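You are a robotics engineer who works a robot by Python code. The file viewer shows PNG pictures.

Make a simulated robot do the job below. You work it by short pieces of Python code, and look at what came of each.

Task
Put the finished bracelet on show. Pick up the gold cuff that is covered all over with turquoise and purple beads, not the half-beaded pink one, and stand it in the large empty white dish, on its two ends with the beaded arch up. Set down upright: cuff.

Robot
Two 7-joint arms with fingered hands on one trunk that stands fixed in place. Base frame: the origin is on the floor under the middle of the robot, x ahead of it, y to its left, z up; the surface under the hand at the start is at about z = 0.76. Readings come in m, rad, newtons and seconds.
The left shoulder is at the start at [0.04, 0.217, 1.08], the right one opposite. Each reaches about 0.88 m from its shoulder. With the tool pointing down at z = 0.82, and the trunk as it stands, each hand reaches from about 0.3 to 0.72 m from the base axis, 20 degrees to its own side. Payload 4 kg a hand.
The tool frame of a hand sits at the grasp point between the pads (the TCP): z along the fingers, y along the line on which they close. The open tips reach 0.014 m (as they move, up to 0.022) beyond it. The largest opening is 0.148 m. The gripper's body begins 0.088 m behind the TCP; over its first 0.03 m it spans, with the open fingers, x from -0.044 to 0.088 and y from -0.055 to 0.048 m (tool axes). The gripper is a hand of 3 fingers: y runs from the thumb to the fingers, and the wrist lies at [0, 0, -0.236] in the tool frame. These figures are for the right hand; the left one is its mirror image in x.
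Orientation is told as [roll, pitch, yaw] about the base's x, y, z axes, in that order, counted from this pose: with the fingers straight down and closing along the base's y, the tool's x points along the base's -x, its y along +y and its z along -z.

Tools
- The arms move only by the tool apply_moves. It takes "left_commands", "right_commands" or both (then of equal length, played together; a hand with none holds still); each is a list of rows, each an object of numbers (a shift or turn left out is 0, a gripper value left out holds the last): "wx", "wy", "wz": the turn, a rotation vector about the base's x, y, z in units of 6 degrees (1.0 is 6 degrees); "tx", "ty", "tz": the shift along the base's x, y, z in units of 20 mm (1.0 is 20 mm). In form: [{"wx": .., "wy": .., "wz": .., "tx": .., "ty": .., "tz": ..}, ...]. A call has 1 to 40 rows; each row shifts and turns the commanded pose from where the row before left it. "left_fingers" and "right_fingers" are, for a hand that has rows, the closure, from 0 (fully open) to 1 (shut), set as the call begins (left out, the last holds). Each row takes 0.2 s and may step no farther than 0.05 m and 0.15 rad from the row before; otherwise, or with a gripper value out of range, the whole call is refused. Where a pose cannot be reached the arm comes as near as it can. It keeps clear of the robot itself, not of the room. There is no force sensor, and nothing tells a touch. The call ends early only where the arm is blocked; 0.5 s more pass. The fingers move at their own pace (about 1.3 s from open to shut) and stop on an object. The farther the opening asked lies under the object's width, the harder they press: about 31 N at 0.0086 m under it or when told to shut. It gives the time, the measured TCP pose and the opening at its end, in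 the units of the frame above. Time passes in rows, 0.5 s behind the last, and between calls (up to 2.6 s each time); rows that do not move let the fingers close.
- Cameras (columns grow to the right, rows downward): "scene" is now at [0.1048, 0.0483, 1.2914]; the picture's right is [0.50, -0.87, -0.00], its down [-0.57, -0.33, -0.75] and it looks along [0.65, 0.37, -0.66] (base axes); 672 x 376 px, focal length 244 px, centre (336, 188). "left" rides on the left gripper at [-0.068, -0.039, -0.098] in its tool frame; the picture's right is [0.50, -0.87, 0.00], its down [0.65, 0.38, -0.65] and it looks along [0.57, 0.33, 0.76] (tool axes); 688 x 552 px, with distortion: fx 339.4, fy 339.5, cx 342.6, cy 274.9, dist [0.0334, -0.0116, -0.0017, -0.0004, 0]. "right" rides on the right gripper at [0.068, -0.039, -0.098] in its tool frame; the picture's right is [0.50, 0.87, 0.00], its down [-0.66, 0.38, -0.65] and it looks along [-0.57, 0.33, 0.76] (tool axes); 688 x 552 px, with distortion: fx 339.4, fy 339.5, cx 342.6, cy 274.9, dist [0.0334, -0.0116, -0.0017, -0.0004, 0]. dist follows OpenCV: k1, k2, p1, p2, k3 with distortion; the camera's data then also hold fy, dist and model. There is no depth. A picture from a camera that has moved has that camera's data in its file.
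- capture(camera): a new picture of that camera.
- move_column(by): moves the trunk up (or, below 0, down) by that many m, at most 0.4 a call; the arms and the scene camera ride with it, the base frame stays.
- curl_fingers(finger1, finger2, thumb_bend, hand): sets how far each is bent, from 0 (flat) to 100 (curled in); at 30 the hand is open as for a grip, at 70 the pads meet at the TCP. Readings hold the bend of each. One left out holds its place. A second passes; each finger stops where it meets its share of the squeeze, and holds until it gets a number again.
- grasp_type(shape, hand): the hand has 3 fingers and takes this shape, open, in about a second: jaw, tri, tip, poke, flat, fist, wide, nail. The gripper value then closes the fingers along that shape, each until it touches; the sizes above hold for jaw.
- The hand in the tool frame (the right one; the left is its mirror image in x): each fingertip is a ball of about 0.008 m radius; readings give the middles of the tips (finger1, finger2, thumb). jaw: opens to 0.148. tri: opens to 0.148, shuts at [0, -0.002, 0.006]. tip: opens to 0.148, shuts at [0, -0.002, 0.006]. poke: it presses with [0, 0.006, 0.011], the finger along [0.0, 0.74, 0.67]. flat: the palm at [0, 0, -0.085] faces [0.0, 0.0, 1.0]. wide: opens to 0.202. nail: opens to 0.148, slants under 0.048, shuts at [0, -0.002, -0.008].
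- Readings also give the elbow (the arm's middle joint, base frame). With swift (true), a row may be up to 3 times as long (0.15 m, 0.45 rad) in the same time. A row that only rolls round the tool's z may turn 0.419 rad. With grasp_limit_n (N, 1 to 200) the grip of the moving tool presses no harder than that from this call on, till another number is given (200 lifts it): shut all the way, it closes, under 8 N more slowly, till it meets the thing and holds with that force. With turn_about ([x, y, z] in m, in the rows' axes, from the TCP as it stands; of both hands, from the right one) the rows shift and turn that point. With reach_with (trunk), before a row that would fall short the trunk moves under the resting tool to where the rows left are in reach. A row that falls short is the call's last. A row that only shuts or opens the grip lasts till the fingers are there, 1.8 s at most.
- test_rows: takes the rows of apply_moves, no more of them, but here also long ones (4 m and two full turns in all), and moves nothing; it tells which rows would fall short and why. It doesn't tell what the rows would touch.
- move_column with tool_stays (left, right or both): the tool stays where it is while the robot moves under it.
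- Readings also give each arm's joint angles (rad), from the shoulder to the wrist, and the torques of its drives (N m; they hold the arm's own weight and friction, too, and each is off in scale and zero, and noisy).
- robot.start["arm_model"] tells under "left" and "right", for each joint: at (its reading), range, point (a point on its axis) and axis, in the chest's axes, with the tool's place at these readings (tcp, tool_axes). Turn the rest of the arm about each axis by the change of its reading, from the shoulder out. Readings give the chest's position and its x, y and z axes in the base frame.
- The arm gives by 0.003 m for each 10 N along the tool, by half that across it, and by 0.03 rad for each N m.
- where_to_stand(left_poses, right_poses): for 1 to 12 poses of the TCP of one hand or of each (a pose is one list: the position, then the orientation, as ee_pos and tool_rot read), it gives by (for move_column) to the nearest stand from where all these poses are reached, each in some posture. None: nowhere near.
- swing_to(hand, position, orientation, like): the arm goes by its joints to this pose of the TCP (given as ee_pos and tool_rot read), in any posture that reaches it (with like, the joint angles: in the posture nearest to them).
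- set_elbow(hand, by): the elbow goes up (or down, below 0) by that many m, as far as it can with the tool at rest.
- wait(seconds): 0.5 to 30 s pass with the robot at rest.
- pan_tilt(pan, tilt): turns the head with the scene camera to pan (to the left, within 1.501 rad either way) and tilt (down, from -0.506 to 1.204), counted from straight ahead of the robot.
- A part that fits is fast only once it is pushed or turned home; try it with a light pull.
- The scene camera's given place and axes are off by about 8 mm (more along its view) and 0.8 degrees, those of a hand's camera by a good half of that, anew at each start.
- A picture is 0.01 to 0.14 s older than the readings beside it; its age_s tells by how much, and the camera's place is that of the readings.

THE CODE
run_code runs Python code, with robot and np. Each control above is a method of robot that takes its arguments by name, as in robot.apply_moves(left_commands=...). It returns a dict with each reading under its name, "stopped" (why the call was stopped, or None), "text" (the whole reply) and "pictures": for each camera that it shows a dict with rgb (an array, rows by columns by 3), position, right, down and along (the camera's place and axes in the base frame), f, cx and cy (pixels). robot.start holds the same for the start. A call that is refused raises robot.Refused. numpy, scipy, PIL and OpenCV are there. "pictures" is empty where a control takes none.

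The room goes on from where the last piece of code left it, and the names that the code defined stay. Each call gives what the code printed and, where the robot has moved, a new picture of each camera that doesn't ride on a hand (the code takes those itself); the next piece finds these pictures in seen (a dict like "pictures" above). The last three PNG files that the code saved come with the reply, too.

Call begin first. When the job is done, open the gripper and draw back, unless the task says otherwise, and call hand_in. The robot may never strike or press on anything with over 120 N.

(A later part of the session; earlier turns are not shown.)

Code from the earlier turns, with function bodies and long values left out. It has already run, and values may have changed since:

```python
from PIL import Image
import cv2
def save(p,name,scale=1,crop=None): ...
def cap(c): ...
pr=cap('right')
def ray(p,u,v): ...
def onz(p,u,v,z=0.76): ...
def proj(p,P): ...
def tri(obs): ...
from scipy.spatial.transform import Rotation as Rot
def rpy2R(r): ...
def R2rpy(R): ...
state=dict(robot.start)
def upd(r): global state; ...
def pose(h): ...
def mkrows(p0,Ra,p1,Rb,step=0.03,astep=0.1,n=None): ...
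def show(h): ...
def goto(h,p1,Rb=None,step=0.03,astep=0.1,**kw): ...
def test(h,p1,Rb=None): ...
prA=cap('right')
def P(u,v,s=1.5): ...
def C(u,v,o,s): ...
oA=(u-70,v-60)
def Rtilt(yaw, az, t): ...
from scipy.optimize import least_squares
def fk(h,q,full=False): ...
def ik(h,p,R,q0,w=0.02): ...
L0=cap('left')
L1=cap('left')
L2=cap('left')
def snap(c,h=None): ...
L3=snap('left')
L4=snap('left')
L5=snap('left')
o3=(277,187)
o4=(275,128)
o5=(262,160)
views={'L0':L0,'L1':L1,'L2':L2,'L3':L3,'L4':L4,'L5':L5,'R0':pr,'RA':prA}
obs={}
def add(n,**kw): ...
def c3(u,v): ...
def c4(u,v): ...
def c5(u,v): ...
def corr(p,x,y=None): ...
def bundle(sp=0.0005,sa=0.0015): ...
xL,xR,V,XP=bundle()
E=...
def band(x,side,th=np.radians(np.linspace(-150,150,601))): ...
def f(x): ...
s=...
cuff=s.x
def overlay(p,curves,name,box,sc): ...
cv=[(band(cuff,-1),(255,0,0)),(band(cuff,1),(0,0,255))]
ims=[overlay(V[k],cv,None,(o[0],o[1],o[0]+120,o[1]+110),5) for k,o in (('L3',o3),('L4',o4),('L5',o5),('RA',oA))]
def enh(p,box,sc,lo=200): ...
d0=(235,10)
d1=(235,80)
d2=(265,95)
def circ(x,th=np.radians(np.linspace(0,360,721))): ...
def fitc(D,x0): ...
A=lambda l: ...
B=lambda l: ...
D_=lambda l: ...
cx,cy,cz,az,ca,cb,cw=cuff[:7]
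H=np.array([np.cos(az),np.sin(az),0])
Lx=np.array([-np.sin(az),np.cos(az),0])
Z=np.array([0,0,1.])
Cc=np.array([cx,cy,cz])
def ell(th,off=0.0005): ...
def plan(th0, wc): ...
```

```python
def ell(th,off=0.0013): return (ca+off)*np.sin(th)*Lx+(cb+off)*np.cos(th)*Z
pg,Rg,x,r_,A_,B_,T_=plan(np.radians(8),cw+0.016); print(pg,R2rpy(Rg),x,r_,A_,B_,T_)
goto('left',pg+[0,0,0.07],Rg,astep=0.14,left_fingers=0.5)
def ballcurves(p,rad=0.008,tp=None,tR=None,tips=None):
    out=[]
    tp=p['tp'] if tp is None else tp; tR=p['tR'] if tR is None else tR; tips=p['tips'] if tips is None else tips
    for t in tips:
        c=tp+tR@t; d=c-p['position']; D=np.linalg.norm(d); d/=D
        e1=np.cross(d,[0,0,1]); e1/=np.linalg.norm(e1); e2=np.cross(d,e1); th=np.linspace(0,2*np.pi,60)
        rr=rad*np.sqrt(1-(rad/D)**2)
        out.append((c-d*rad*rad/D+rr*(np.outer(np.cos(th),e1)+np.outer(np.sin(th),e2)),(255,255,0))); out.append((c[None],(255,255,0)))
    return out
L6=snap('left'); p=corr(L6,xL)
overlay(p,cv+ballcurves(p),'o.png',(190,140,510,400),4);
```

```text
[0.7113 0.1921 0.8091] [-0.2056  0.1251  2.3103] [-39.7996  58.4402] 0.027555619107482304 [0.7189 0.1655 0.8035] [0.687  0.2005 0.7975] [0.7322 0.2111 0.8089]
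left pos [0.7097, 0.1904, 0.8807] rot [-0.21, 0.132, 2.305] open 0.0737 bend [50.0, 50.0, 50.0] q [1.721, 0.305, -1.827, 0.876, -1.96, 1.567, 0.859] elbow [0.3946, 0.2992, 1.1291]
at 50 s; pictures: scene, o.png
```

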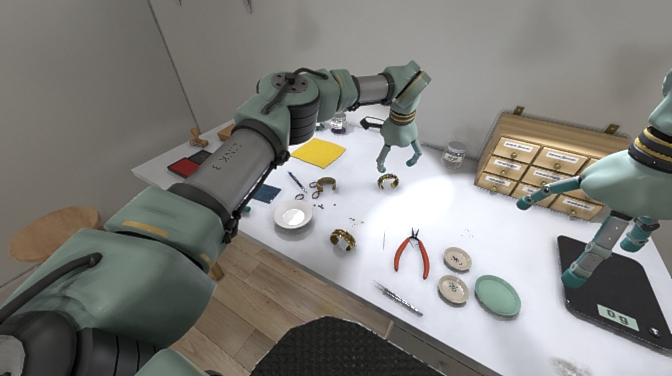

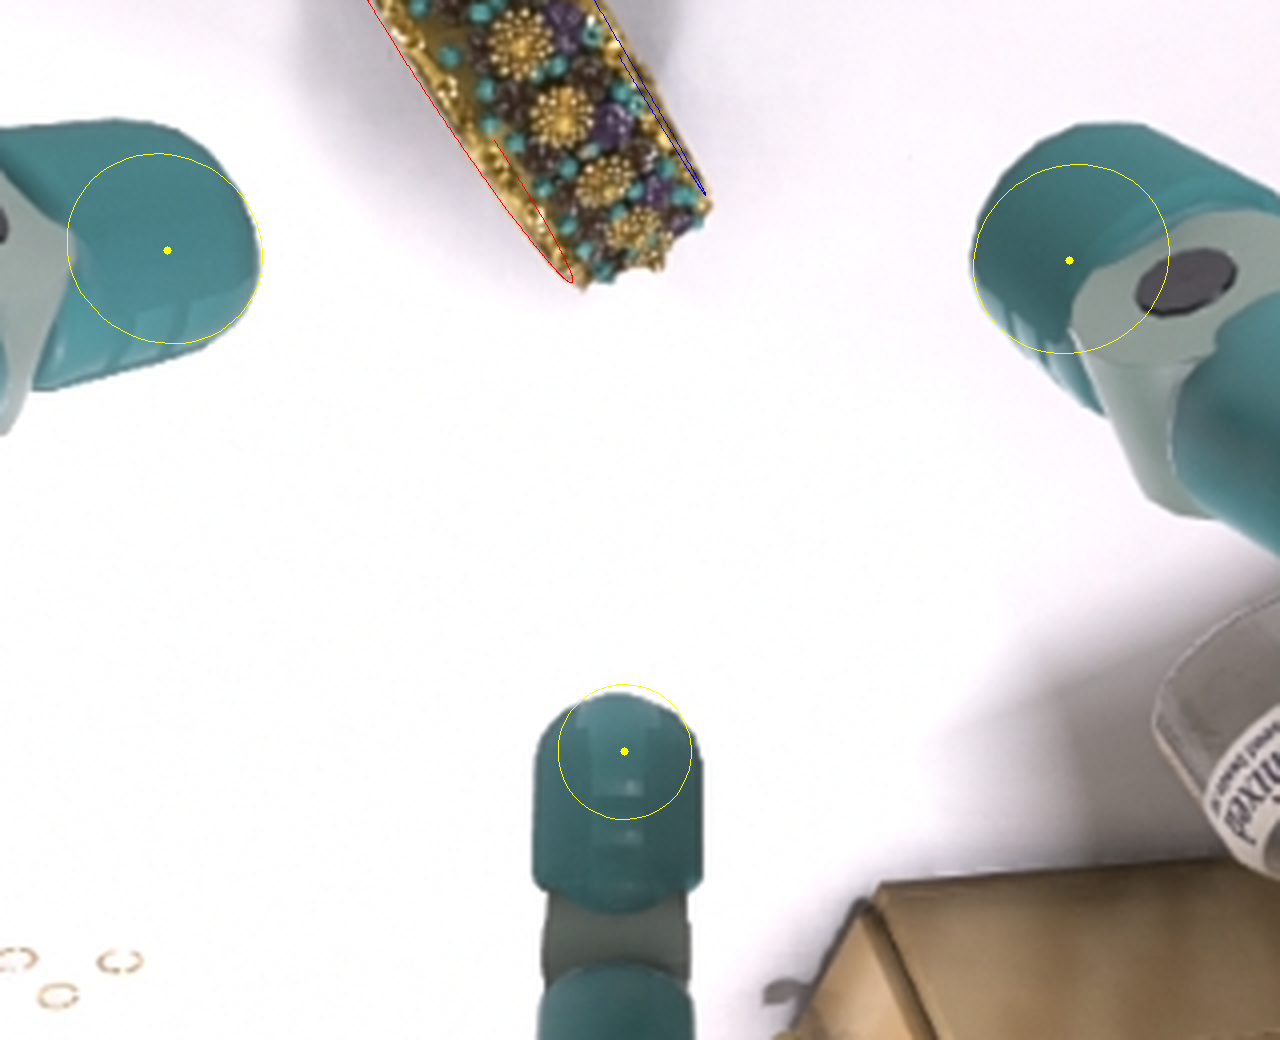

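```python
def viewpose(target,phi,dist,tilt):
    R=Rtilt(phi-np.radians(30),phi,tilt)
    al=R@np.array([-0.566,0.326,0.757]); campos=np.array(target)-dist*al
    return campos-R@np.array([0.068,-0.039,-0.098]),R
pv,Rv=viewpose([0.72,0.194,0.795],np.radians(60),0.32,np.radians(30)); print(pv)
test('right',pv,Rv)
```

```text
[0.6274 0.0336 0.8546]
every row is in reach
right fingertips at the last pose, as now bent (base frame): [[0.55, 0.044, 0.829], [0.665, 0.1, 0.89], [0.672, -0.028, 0.828]]
at 50 s; pictures: scene
```

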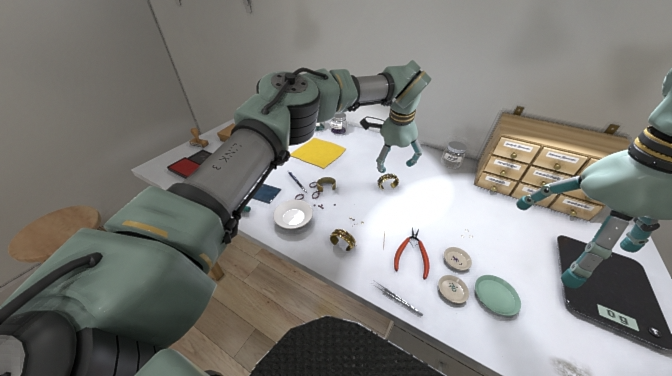

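```python
pv,Rv=viewpose([0.72,0.194,0.79],np.radians(60),0.35,np.radians(30)); print(pv)
goto('right',pv,Rv)
goto('left',pg+[0,0,0.025],Rg,step=0.015,left_fingers=0.55)
def look(boxL=(220,150,480,380),wR=60,tgt=None,curves=None):
    global PL,PR
    curves=cv if curves is None else curves
    PL=snap('left'); PR=snap('right'); pl_=corr(PL,xL); pr_=corr(PR,xR)
    overlay(pl_,curves+ballcurves(pl_),'ol.png',boxL,4)
    u,v=proj(pr_,PL['tp'] if tgt is None else tgt)[0].astype(int)
    overlay(pr_,curves+ballcurves(pr_,tp=PL['tp'],tR=PL['tR'],tips=PL['tips']),'or.png',(u-wR,v-wR,u+wR,v+wR),480/wR)
    T=np.array([PL['tp']+PL['tR']@t for t in PL['tips']])-Cc
    print('tips H,L,Z',np.c_[T@H,T@Lx,T@Z]*1000, 'tool',PL['tips'].tolist())
look()
```

```text
[0.6132 0.009  0.8595]
right pos [0.6135, 0.0118, 0.8579] rot [0.276, -0.439, 0.459] open 0.1479 bend [30.0, 30.0, 30.0] q [1.534, 0.368, -1.548, 1.445, -1.97, 1.244, 1.784] elbow [0.3902, -0.319, 1.0685]
left pos [0.7107, 0.1905, 0.8351] rot [-0.202, 0.12, 2.315] open 0.0667 bend [52.0, 52.0, 52.0] q [1.644, 0.288, -1.827, 0.84, -1.969, 1.51, 0.881] elbow [0.4008, 0.2933, 1.1001]
tips H,L,Z [[-29.3505  38.9258  35.9163]
 [-27.3914 -32.5831  45.0807]
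 [ 31.8085   4.035   52.4312]] tool [[-0.0368, 0.0213, 0.0059], [0.0353, 0.0196, 0.0057], [0.0001, -0.0409, 0.0062]]
at 53 s; pictures: scene, ol.png, or.png
```

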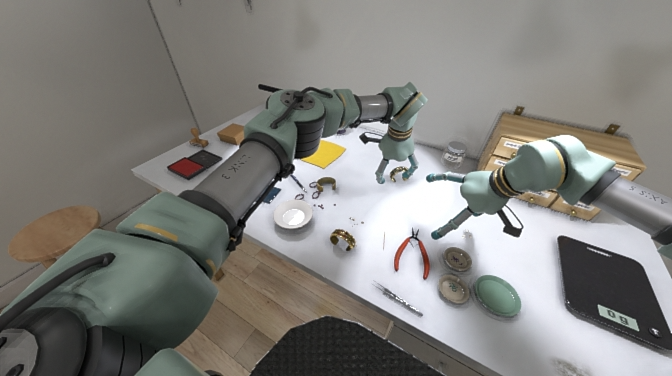

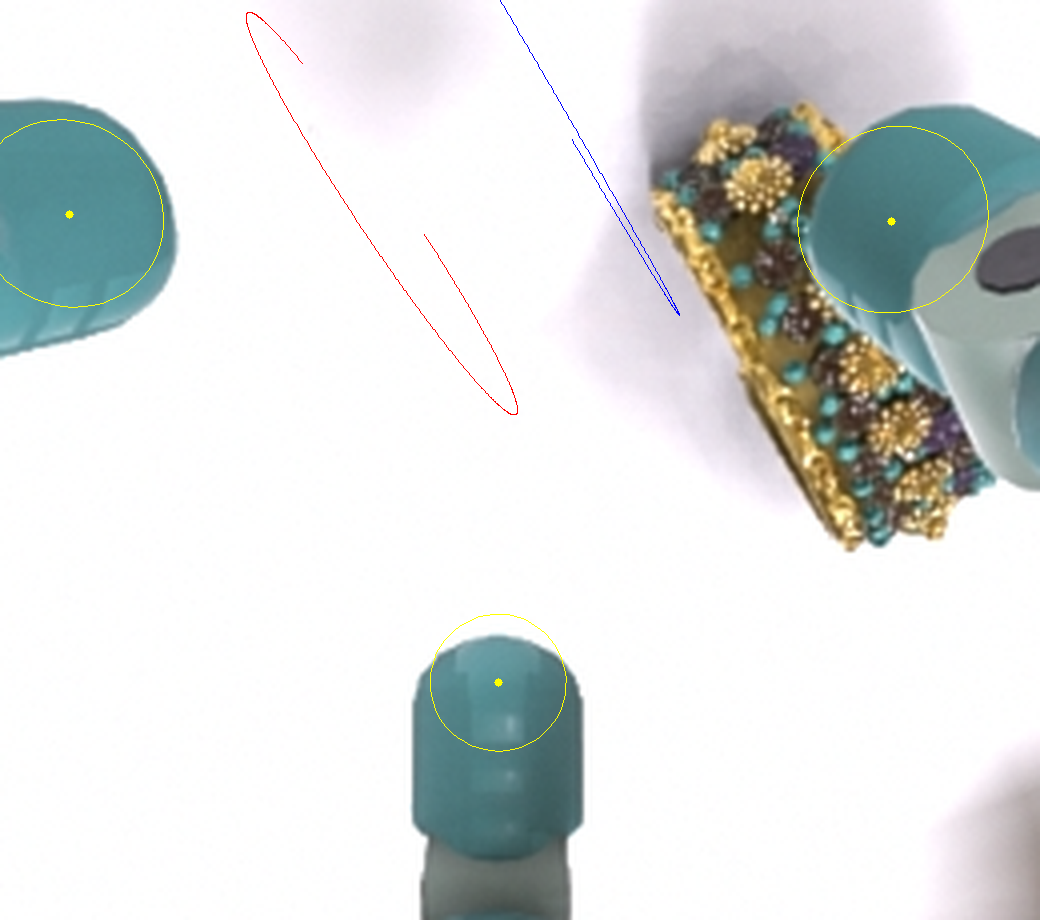

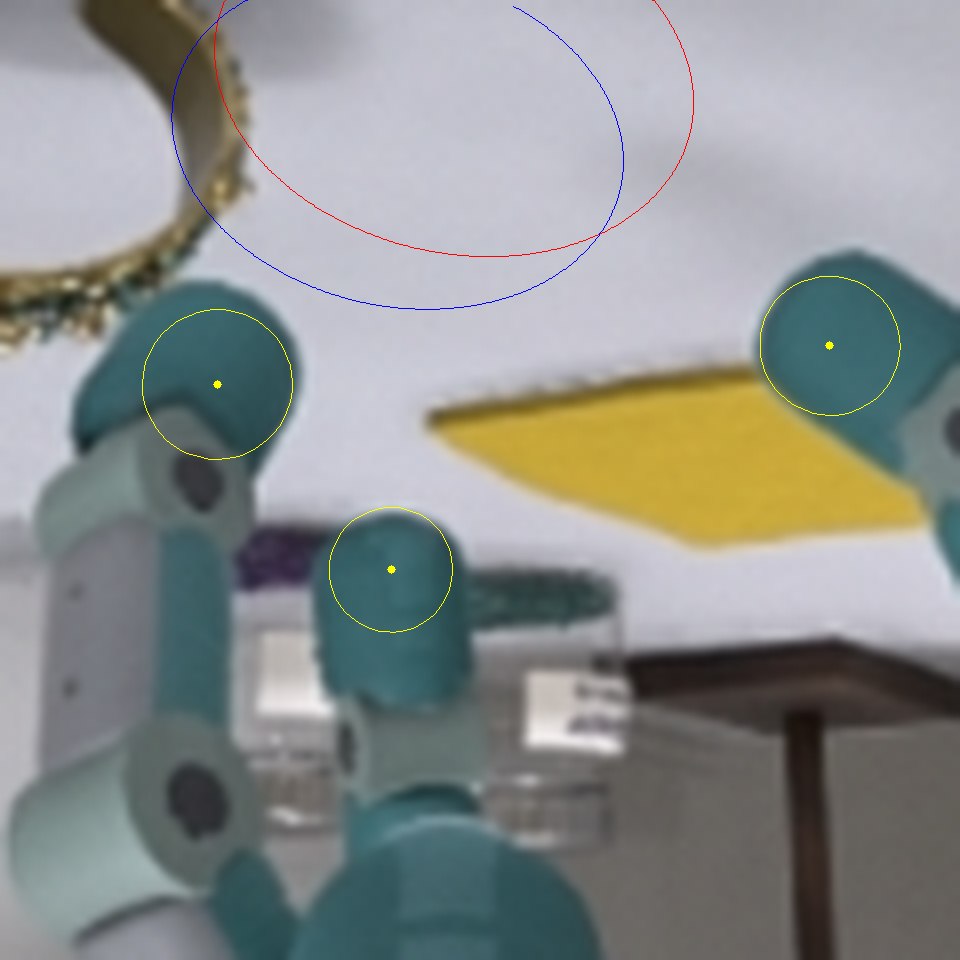

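```python
save(PR,'r0.png',1.5)
L7=PL; RB=PR
goto('left',pg+[0.01,0,0.085],Rg,step=0.02,left_fingers=0.2)
L8=snap('left'); RC=snap('right'); save(L8,'l.png',1.5); save(RC,'r.png',1.5)
```

```text
left pos [0.7224, 0.1919, 0.8949] rot [-0.207, 0.129, 2.313] open 0.1154 bend [38.0, 38.0, 39.0] q [1.728, 0.246, -1.833, 0.728, -1.932, 1.604, 0.756] elbow [0.3969, 0.2756, 1.128]
at 54 s; pictures: scene, r0.png, l.png, r.png
```

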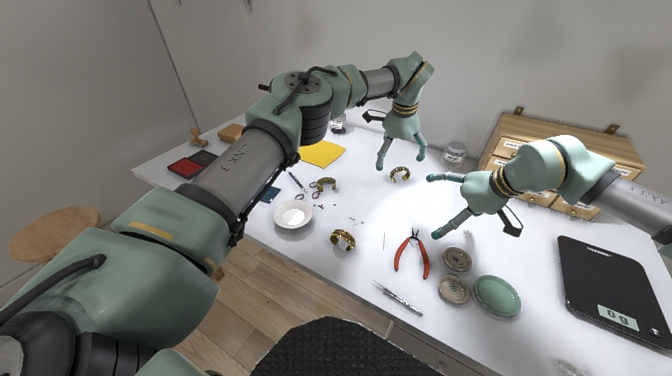

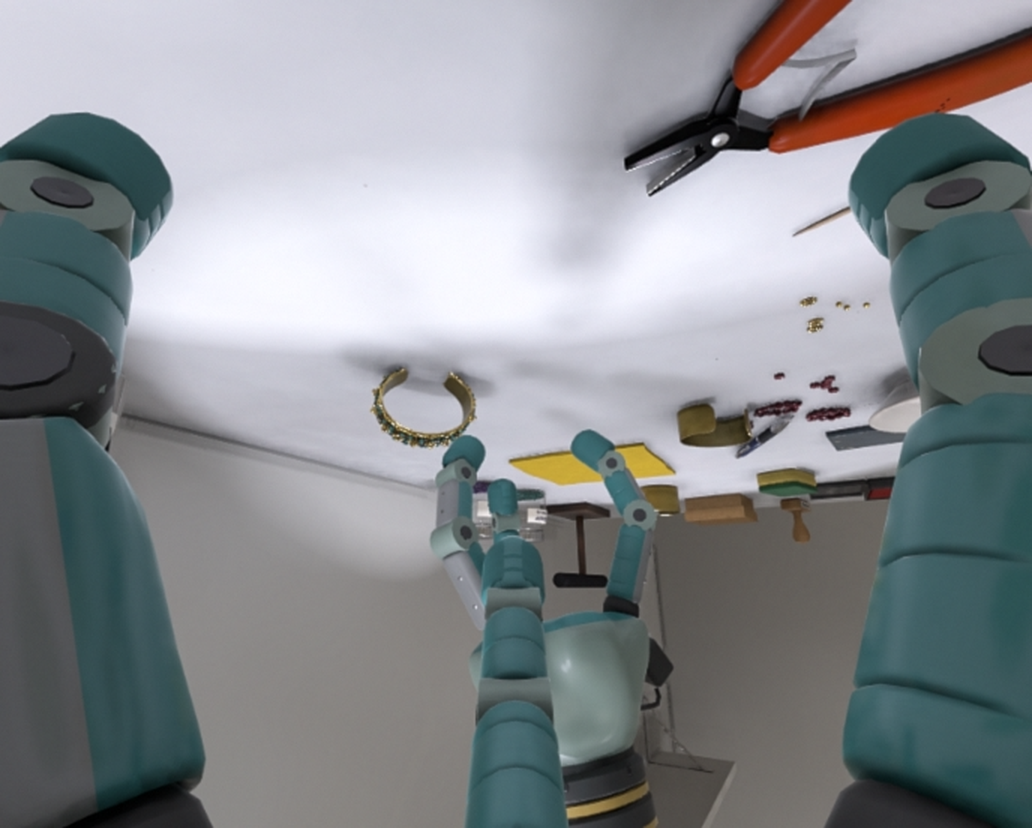

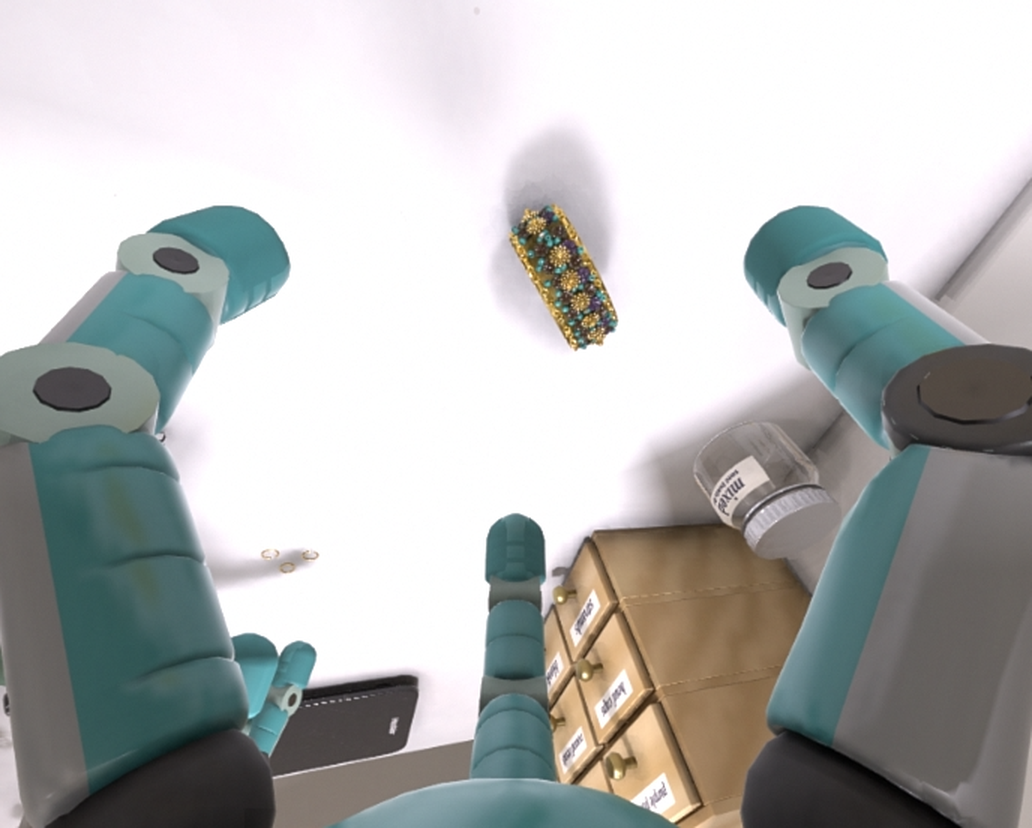

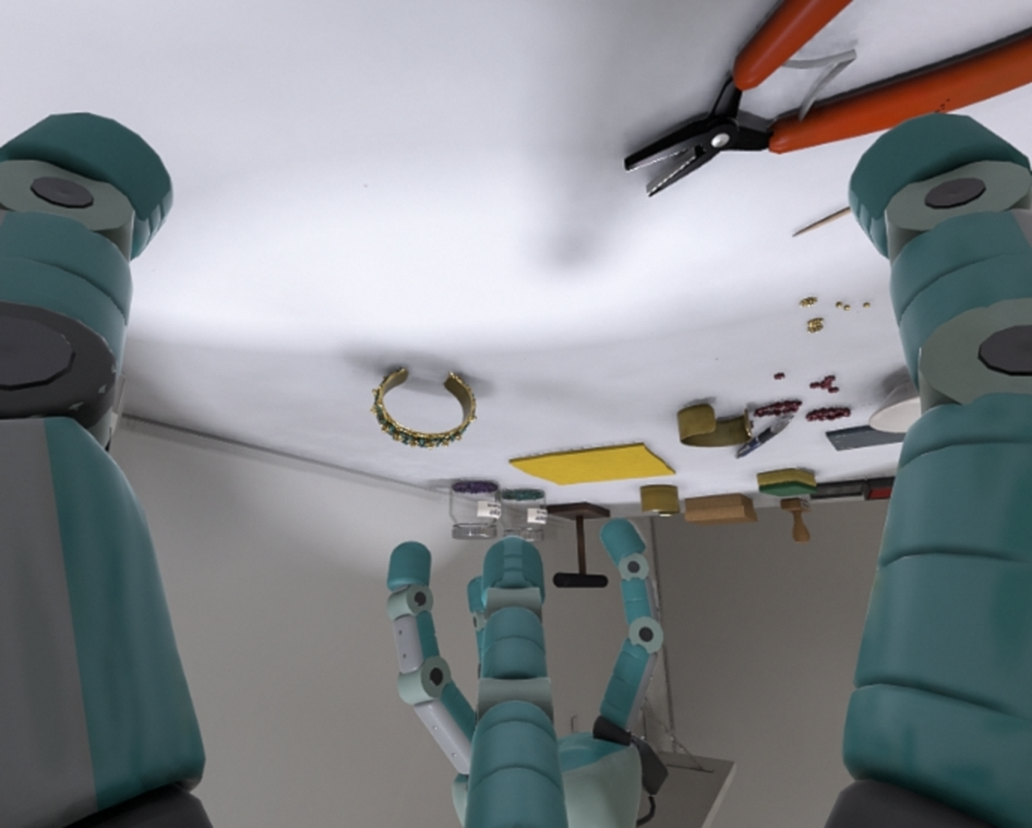

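```python
o8=(320,125); oC=(235,225)
save(L8,'l1.png',9,(o8[0],o8[1],o8[0]+110,o8[1]+115))
save(RC,'r1.png',10,(oC[0],oC[1],oC[0]+95,oC[1]+85))
```

```text
at 54 s; pictures: l1.png, r1.png
```

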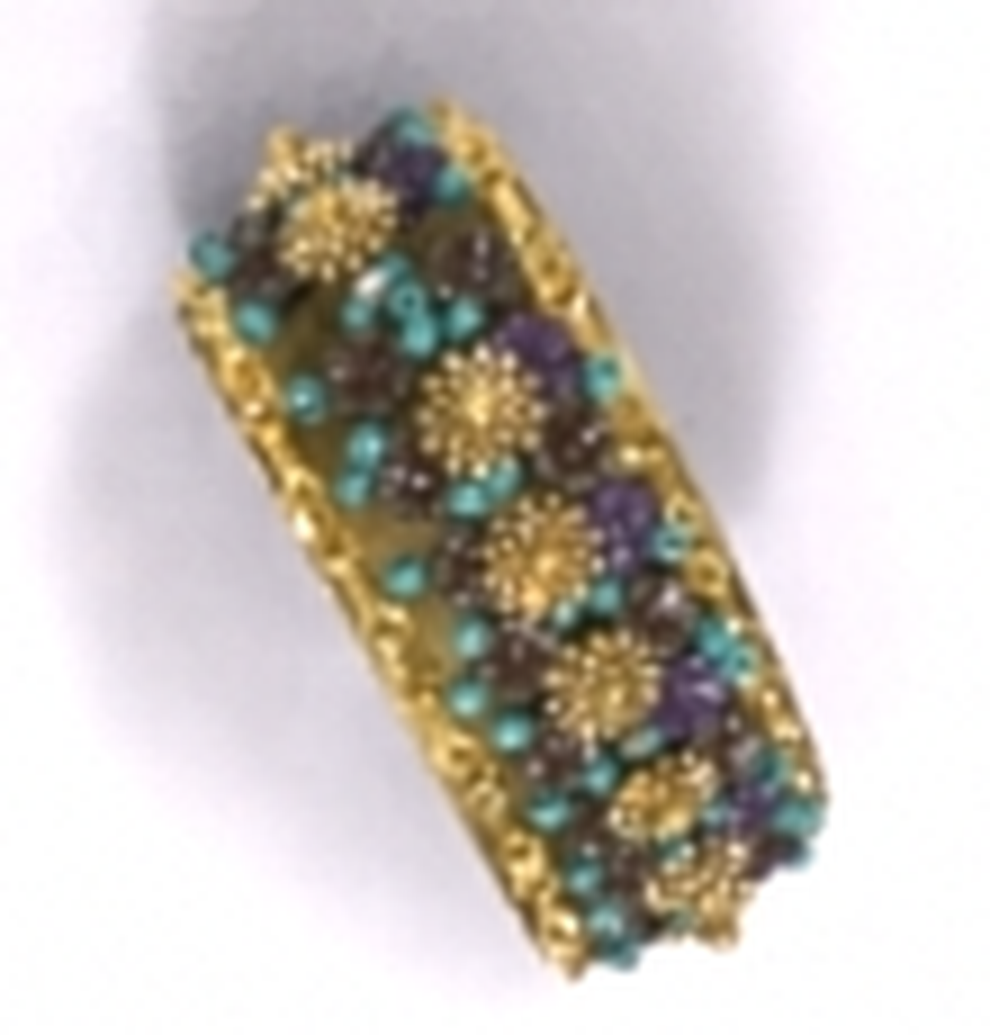

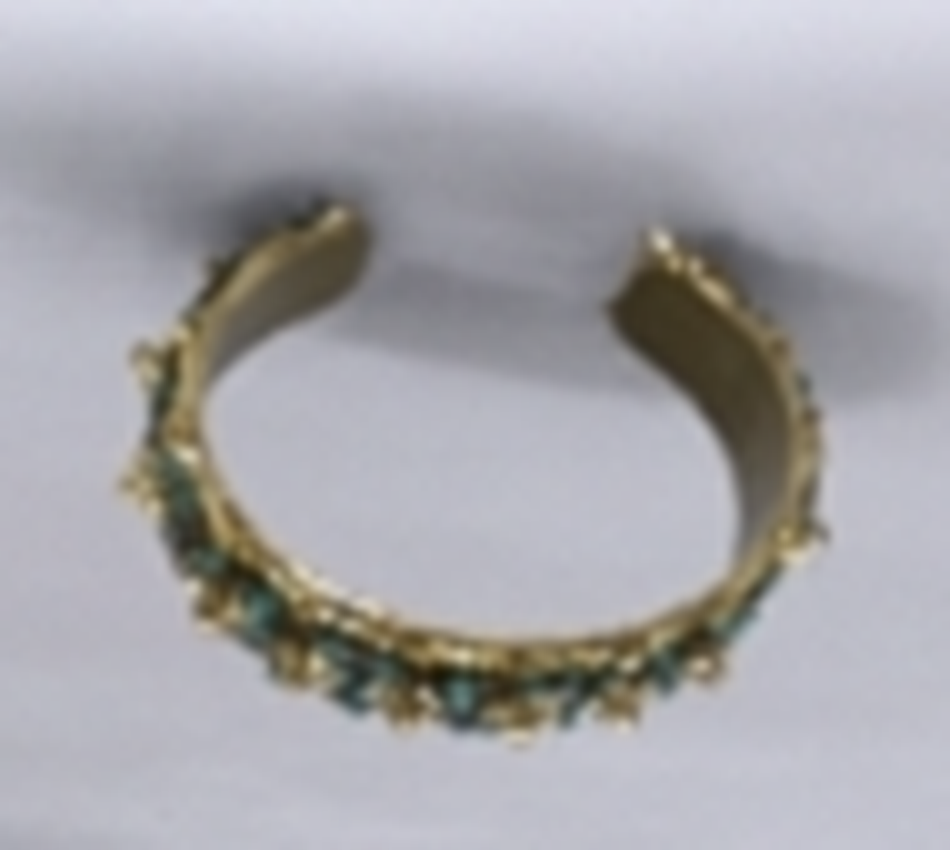

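```python
cuff0=cuff.copy(); cuff0[7]=0
Rc0=np.stack([H,Lx,Z],1); Cc0=Cc.copy()
FP={n:Rc0.T@(XP[n]-Cc0) for n in XP if n[0] in 'Fbc'}
m8=dict(F2=(480,408),F3=(540,558),F4=(605,686),F5=(660,797),b1=(405,576),b2=(470,636),b3=(467,697),b4=(512,731),b5=(547,810),b6=(598,774),c1=(602,376),c2=(671,541))
p8=corr(L8,xL); p7=corr(L7,xL)
m7=dict(F3=(866,366),F4=(898,427),b1=(795,372),b2=(829,406),b3=(825,433),b4=(848,452))
def fitpose(D,x0,planar=True):
    def mk(x):
        if planar: return np.array([x[0],x[1],Cc0[2]]),Rot.from_euler('z',x[2]).as_matrix()
        return np.array(x[:3]),Rot.from_euler('xyz',x[3:6]).as_matrix()
    def f(x):
        c,R=mk(x); r=[]
        for p,m in D:
            r+=list((proj(p,np.array([c+R@FP[n] for n in m]))-np.array(list(m.values()))).ravel())
        return np.array(r)
    s=least_squares(f,x0,x_scale=[.001,.001,.03] if planar else [.001]*3+[.03]*3); print(s.x,'rms',s.fun.std().round(2)); return mk(s.x)+(s.x,)
D=[(p8,{n:C(*a,o8,9) for n,a in m8.items()}),(p7,{n:C(*a,(220,150),4) for n,a in m7.items()})]
fitpose(D,[0.78,0.18,0.785,0,0,0.74],False)
Cc,Rc,x=fitpose(D,[0.78,0.18,0.74]); H,Lx=Rc[:,0],Rc[:,1]
cuff=cuff0.copy(); cuff[:3]=Cc; cuff[3]=x[2]; print(np.degrees(x[2]),Cc-Cc0)
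cv=[(band(cuff,-1),(255,0,0)),(band(cuff,1),(0,0,255))]
Image.fromarray(np.hstack([overlay(p8,cv,None,(o8[0],o8[1],o8[0]+110,o8[1]+115),6),overlay(corr(RC,xR),cv,None,(oC[0]-10,oC[1]-15,oC[0]+100,oC[1]+100),6)])).save('o.png')
for th0 in (15,20,25,30,35):
    p,R,x,r_,A_,B_,T_=plan(np.radians(th0),cw+0.017)
    q,e,ea,el=ik('left',p,R,np.array(state['left_joint angles']),0.003)
    print(th0,p,R[:,2],'tilt',np.degrees(np.arccos(-R[2,2])).round(1),x.round(0),round(r_,4),q.round(2),round(e,4), robot.where_to_stand(left_poses=[list(map(float,np.r_[p,R2rpy(R)]))])['text'])
```

```text
[ 0.7777  0.1737  0.7848  0.0002 -0.0211  0.7402] rms 0.24
[0.7773 0.1733 0.7321] rms 0.25
41.94406907436989 [ 0.0571 -0.0209  0.    ]
15 [0.7657 0.1738 0.8078] [ 0.322  -0.0227 -0.9465] tilt 18.8 [-34.  70.] 0.0284 [ 1.5   0.03 -1.67  0.19 -1.9   1.35  0.55] 0.0024 by: None
20 [0.764  0.1756 0.8068] [ 0.3845 -0.0721 -0.9203] tilt 23.0 [-30.  77.] 0.0285 [ 1.52  0.21 -1.7   0.57 -1.9   1.24  0.81] 0.0 by: None
25 [0.7624 0.1772 0.8054] [ 0.4517 -0.118  -0.8843] tilt 27.8 [-26.  85.] 0.0286 [ 1.5   0.32 -1.66  0.79 -1.96  1.13  0.99] 0.0 by: None
30 [0.761  0.1785 0.8037] [ 0.5247 -0.1585 -0.8364] tilt 33.2 [-22.  94.] 0.0288 [ 1.46  0.41 -1.61  0.95 -2.06  1.03  1.15] 0.0 by: 0.0
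35 [0.76   0.1793 0.8016] [ 0.6069 -0.1887 -0.772 ] tilt 39.5 [-20. 105.] 0.0292 [ 1.39  0.48 -1.54  1.09 -2.21  0.94  1.33] 0.0 by: -0.1
at 54 s; pictures: scene, o.png
```

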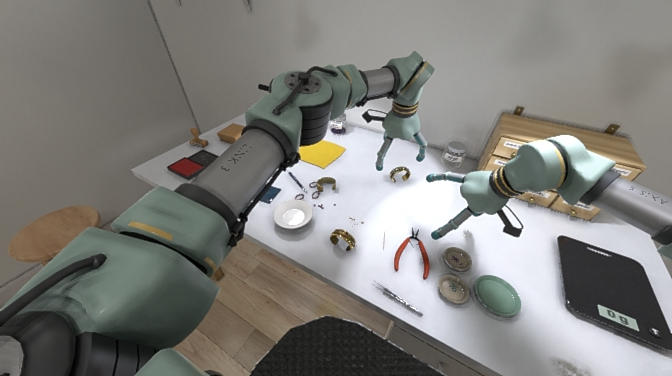

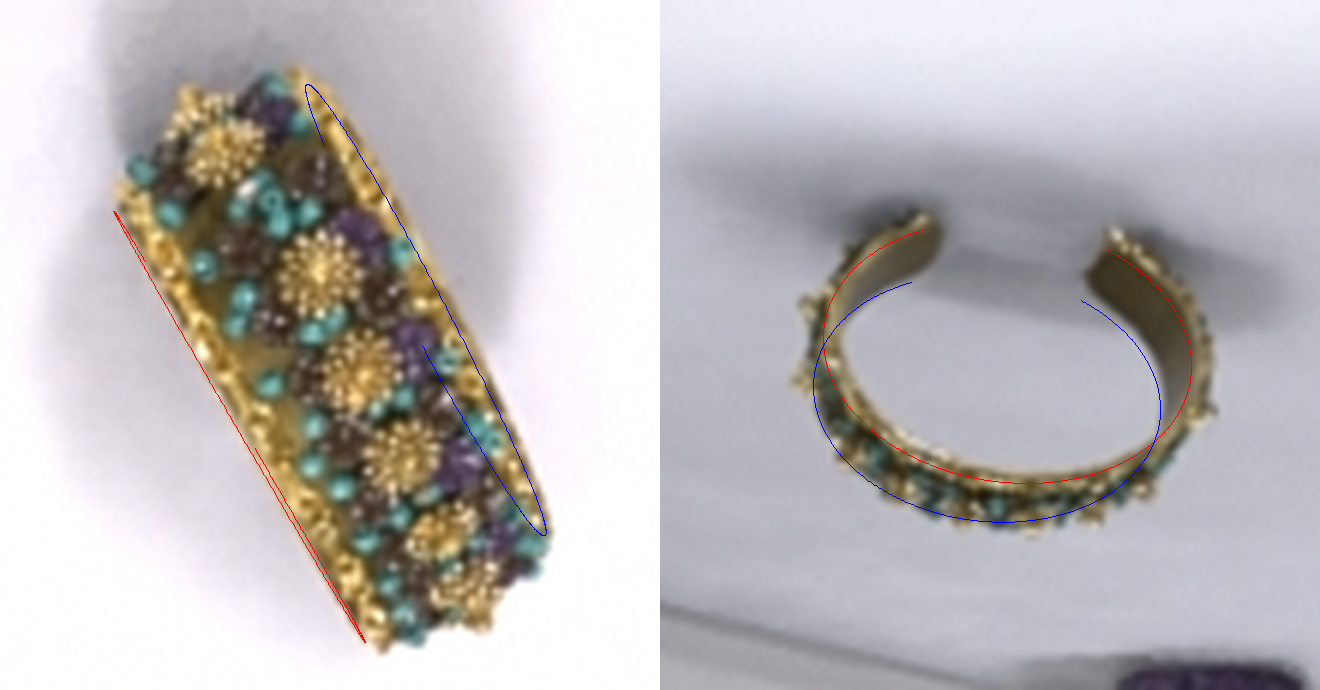

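```python
def ell(th,off=0.0008): return (ca+off)*np.sin(th)*Lx+(cb+off)*np.cos(th)*Z
def plan2(th0,wc,oT=0.002,oF=0.0003):
    T=Cc+ell(th0,oT)+H*wc/2
    def f(x):
        A=Cc+ell(x[0],oF)-H*wc/2; B=Cc+ell(x[1],oF)-H*wc/2
        return [np.linalg.norm(A-T)-np.linalg.norm(A-B),np.linalg.norm(B-T)-np.linalg.norm(A-B)]
    x=least_squares(f,[th0-0.9,th0+0.9]).x
    A=Cc+ell(x[0],oF)-H*wc/2; B=Cc+ell(x[1],oF)-H*wc/2; M=(A+B+T)/3
    y=(M-T)/np.linalg.norm(M-T); z=np.cross(A-T,B-T); z/=np.linalg.norm(z); z*=-np.sign(z[2]); R=np.stack([np.cross(y,z),y,z],1)
    return M-0.006*z,R,np.degrees(x),np.linalg.norm(M-T),A,B,T
for th0 in (16,18,20,22):
    pg,Rg,x,r_,A_,B_,T_=plan2(np.radians(th0),cw+0.017)
    q,e,ea,el=ik('left',pg,Rg,np.array(state['left_joint angles']),0.003)
    print(th0,pg,Rg[:,2],'tilt',np.degrees(np.arccos(-Rg[2,2])).round(1),x.round(0),round(r_,4),q.round(2)); test('left',pg,Rg)
```

```text
16 [0.7653 0.1737 0.8065] [ 0.3793  0.004  -0.9253] tilt 22.3 [-37.  76.] 0.0288 [ 1.52  0.15 -1.75  0.5  -1.93  1.27  0.82]
every row is in reach
left fingertips at the last pose, as now bent (base frame): [[0.708, 0.192, 0.776], [0.782, 0.108, 0.805], [0.811, 0.22, 0.819]]
18 [0.7646 0.1744 0.806 ] [ 0.4056 -0.0152 -0.9139] tilt 23.9 [-35.  79.] 0.0289 [ 1.52  0.2  -1.74  0.62 -1.96  1.23  0.91]
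every row is in reach
left fingertips at the last pose, as now bent (base frame): [[0.708, 0.192, 0.774], [0.781, 0.109, 0.807], [0.81, 0.222, 0.819]]
20 [0.764  0.175  0.8055] [ 0.4331 -0.0336 -0.9007] tilt 25.7 [-33.  83.] 0.029 [ 1.52  0.25 -1.72  0.71 -2.    1.19  0.99]
every row is in reach
left fingertips at the last pose, as now bent (base frame): [[0.709, 0.192, 0.771], [0.781, 0.11, 0.808], [0.809, 0.223, 0.818]]
22 [0.7634 0.1756 0.8049] [ 0.4618 -0.0511 -0.8855] tilt 27.7 [-32.  86.] 0.0291 [ 1.51  0.29 -1.7   0.79 -2.03  1.15  1.06]
every row is in reach
left fingertips at the last pose, as now bent (base frame): [[0.709, 0.192, 0.768], [0.78, 0.111, 0.81], [0.808, 0.224, 0.818]]
at 54 s; pictures: scene
```

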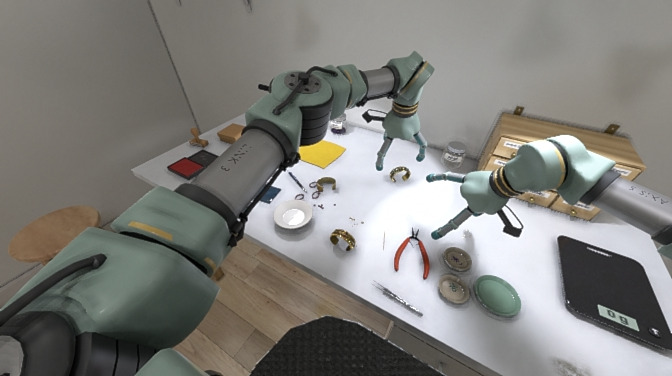

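```python
pg,Rg,x,r_,A_,B_,T_=plan2(np.radians(18),cw+0.017)
goto('left',pg+[0,0,0.075],Rg,step=0.02,left_fingers=0.53)
goto('left',pg+[0,0,0.035],Rg,step=0.012)
look(tgt=Cc+[0,0,0.02],boxL=(210,110,490,380))
T=np.array([B_,A_,T_])-Cc; print('want',np.c_[T@H,T@Lx,T@Z]*1000)
```

```text
left pos [0.7652, 0.1749, 0.8807] rot [-0.296, 0.295, 2.3] open 0.0682 bend [52.0, 52.0, 51.0] q [1.658, 0.234, -1.751, 0.693, -1.96, 1.361, 0.88] elbow [0.4039, 0.2717, 1.1039]
left pos [0.7643, 0.1732, 0.8404] rot [-0.296, 0.293, 2.3] open 0.0691 bend [51.0, 52.0, 51.0] q [1.595, 0.237, -1.749, 0.709, -1.977, 1.295, 0.93] elbow [0.4016, 0.2714, 1.0832]
tips H,L,Z [[-27.9976  40.7412  33.6199]
 [-27.6417 -29.8555  54.4397]
 [ 31.8148  10.4935  61.3365]] tool [[-0.0371, 0.021, 0.0059], [0.0365, 0.0206, 0.0065], [-0.0003, -0.0415, 0.0063]]
want [[-20.7313  30.2016   4.3239]
 [-20.7313 -17.6189  19.1017]
 [ 20.7313  10.0229  23.7882]]
at 57 s; pictures: scene, ol.png, or.png
```

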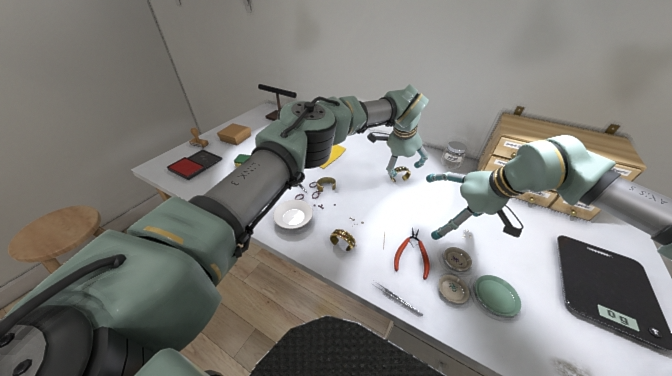

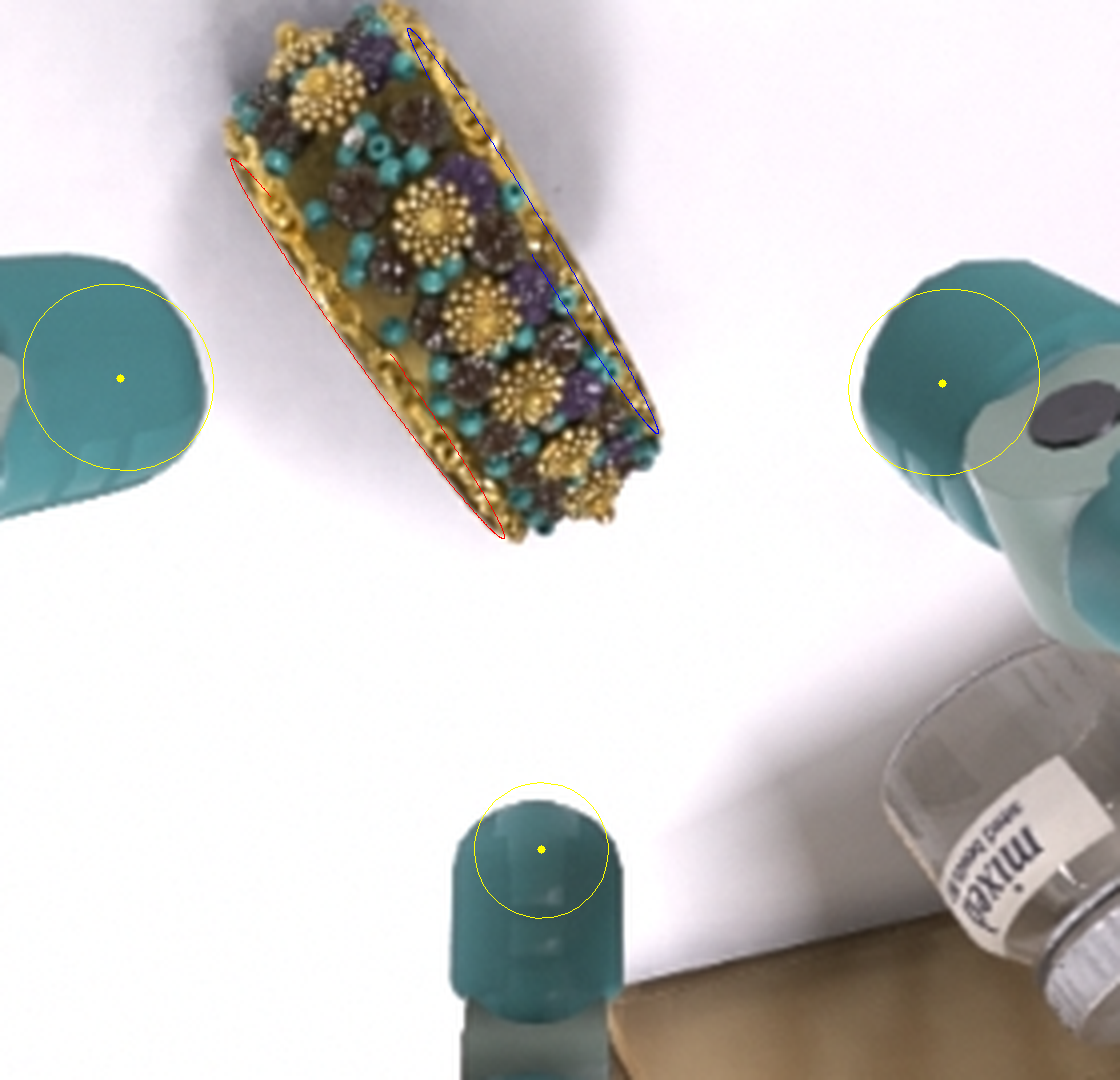

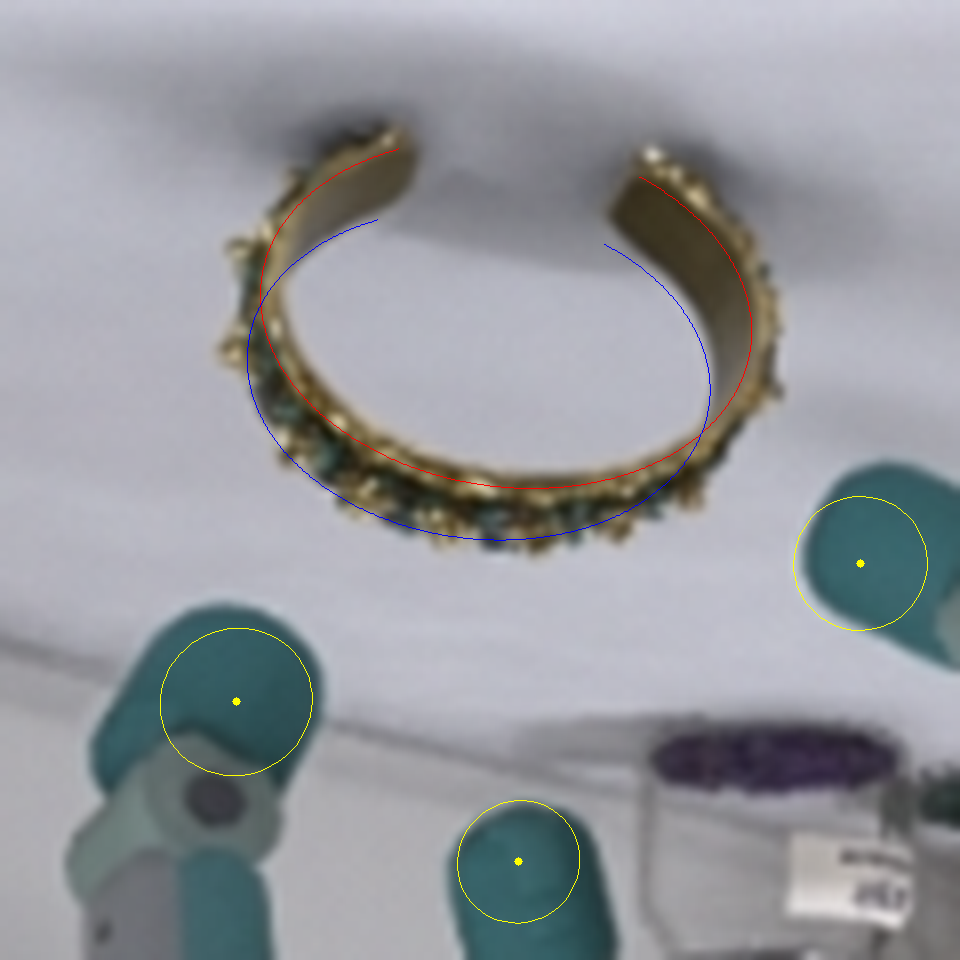

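```python
goto('left',pg+[0,0,0.0],Rg,step=0.006)
look(tgt=Cc+[0,0,0.01],boxL=(210,120,490,390))
print('err',(pose('left')[0]-pg)@np.stack([H,Lx,Z],1)*1000)
```

```text
left pos [0.7661, 0.1754, 0.8061] rot [-0.295, 0.307, 2.309] open 0.0691 bend [51.0, 52.0, 51.0] q [1.534, 0.236, -1.738, 0.693, -1.986, 1.225, 0.962] elbow [0.4018, 0.2716, 1.0607]
tips H,L,Z [[-25.4869  40.7032  -1.1101]
 [-24.498  -29.5892  20.6955]
 [ 34.6108  11.368   26.9677]] tool [[-0.0371, 0.021, 0.0059], [0.0365, 0.0206, 0.0065], [-0.0003, -0.0415, 0.0063]]
err [ 1.7455 -0.2274  0.0814]
at 59 s; pictures: scene, ol.png, or.png
```

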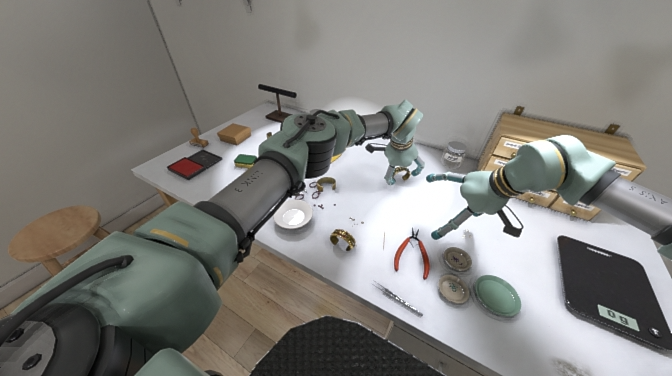

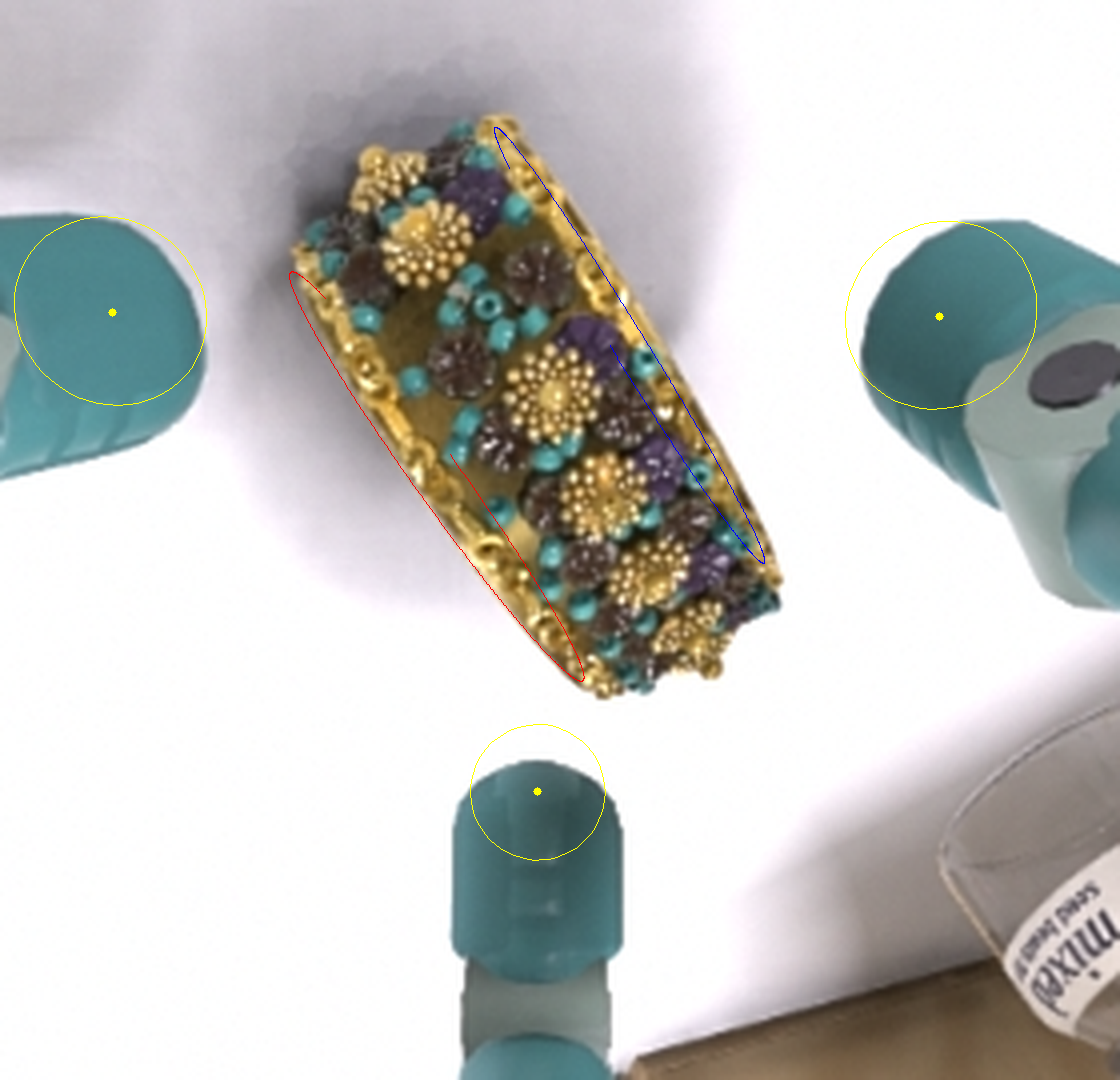

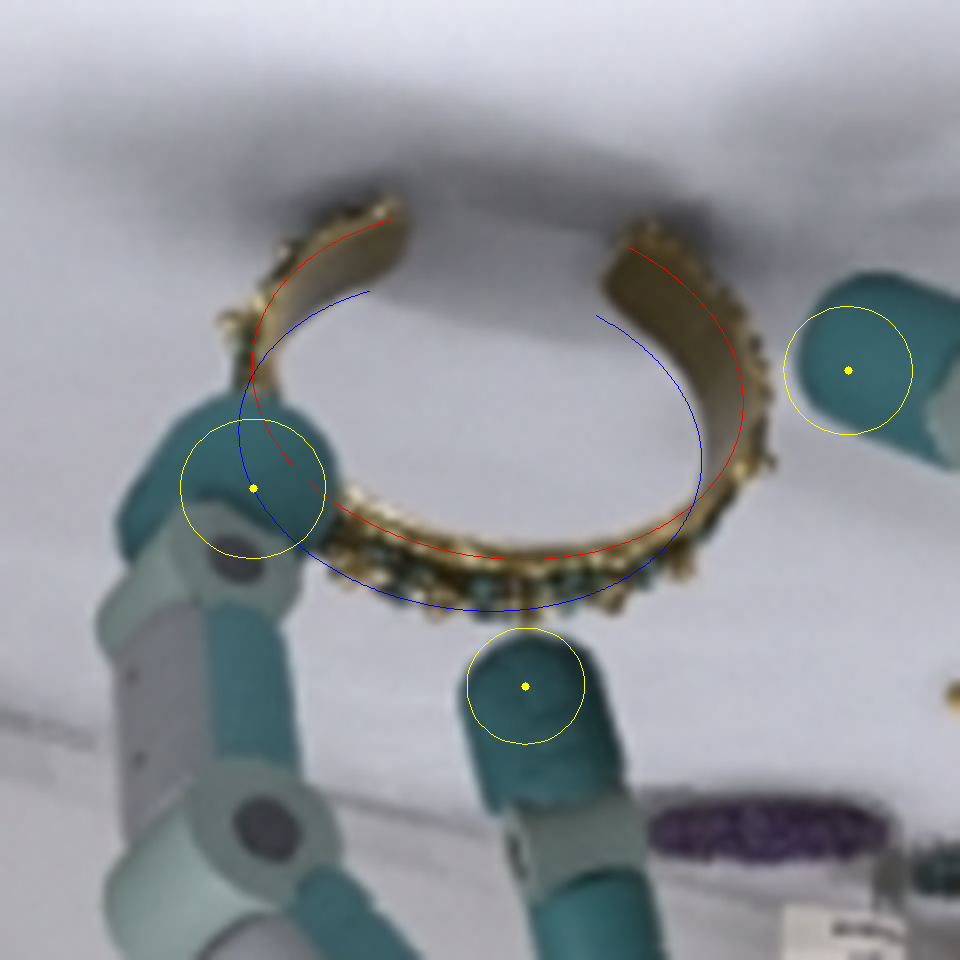

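```python
S=[L0,L1,L2,L3,L4,L5,L6,L7,L8,PL]
ts=[];Rs=[]
for p in S:
    Rcam=np.stack([p['right'],p['down'],p['along']],1)
    ts.append(p['tR'].T@(p['position']-p['tp'])); Rs.append(p['tR'].T@Rcam)
print(np.array(ts)); tC=np.mean(ts,0); RC_=Rot.from_matrix(Rs).mean().as_matrix(); print(tC,RC_)
print(np.array([Rot.from_matrix(RC_.T@R).as_rotvec() for R in Rs]))
def toolfromcam(p):
    Rcam=Rot.from_matrix(np.stack([p['right'],p['down'],p['along']],1)).as_matrix(); R=Rcam@RC_.T
    return p['position']-R@tC,R
tp,tR=toolfromcam(PL); print('err',(tp-pg)@np.stack([H,Lx,Z],1)*1000, Rot.from_matrix(tR@Rg.T).as_rotvec())
T=np.array([tp+tR@t for t in PL['tips']])-Cc; print(np.c_[T@H,T@Lx,T@Z]*1000)
```

```text
[[-0.0669 -0.0401 -0.0968]
 [-0.0679 -0.0397 -0.099 ]
 [-0.0667 -0.0374 -0.0977]
 [-0.0691 -0.0398 -0.0974]
 [-0.0673 -0.0388 -0.0976]
 [-0.0668 -0.0395 -0.0988]
 [-0.0683 -0.0394 -0.0974]
 [-0.0676 -0.0393 -0.0984]
 [-0.0675 -0.0389 -0.0964]
 [-0.0669 -0.0389 -0.0992]]
[-0.0675 -0.0392 -0.0979] [[ 0.4998  0.6558  0.5658]
 [-0.8661  0.3783  0.3266]
 [ 0.0001 -0.6533  0.7571]]
[[-0.0015  0.001   0.0002]
 [ 0.0011 -0.002  -0.0001]
 [ 0.0014  0.0018 -0.0005]
 [-0.0004 -0.0017 -0.0003]
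 [-0.0008  0.     -0.0013]
 [ 0.0003 -0.0006  0.0003]
 [ 0.0018  0.0003  0.0005]
 [ 0.0004  0.0017  0.0023]
 [-0.0001 -0.0008 -0.0018]
 [-0.0024  0.0002  0.0009]]
err [ 0.9296 -0.6635  1.5793] [-0.0077 -0.0056  0.0046]
[[-26.2653  40.2425   0.322 ]
 [-25.3647 -30.0034  22.2805]
 [ 33.799   10.8897  28.453 ]]
at 59 s; pictures: none, as the robot has not moved
```

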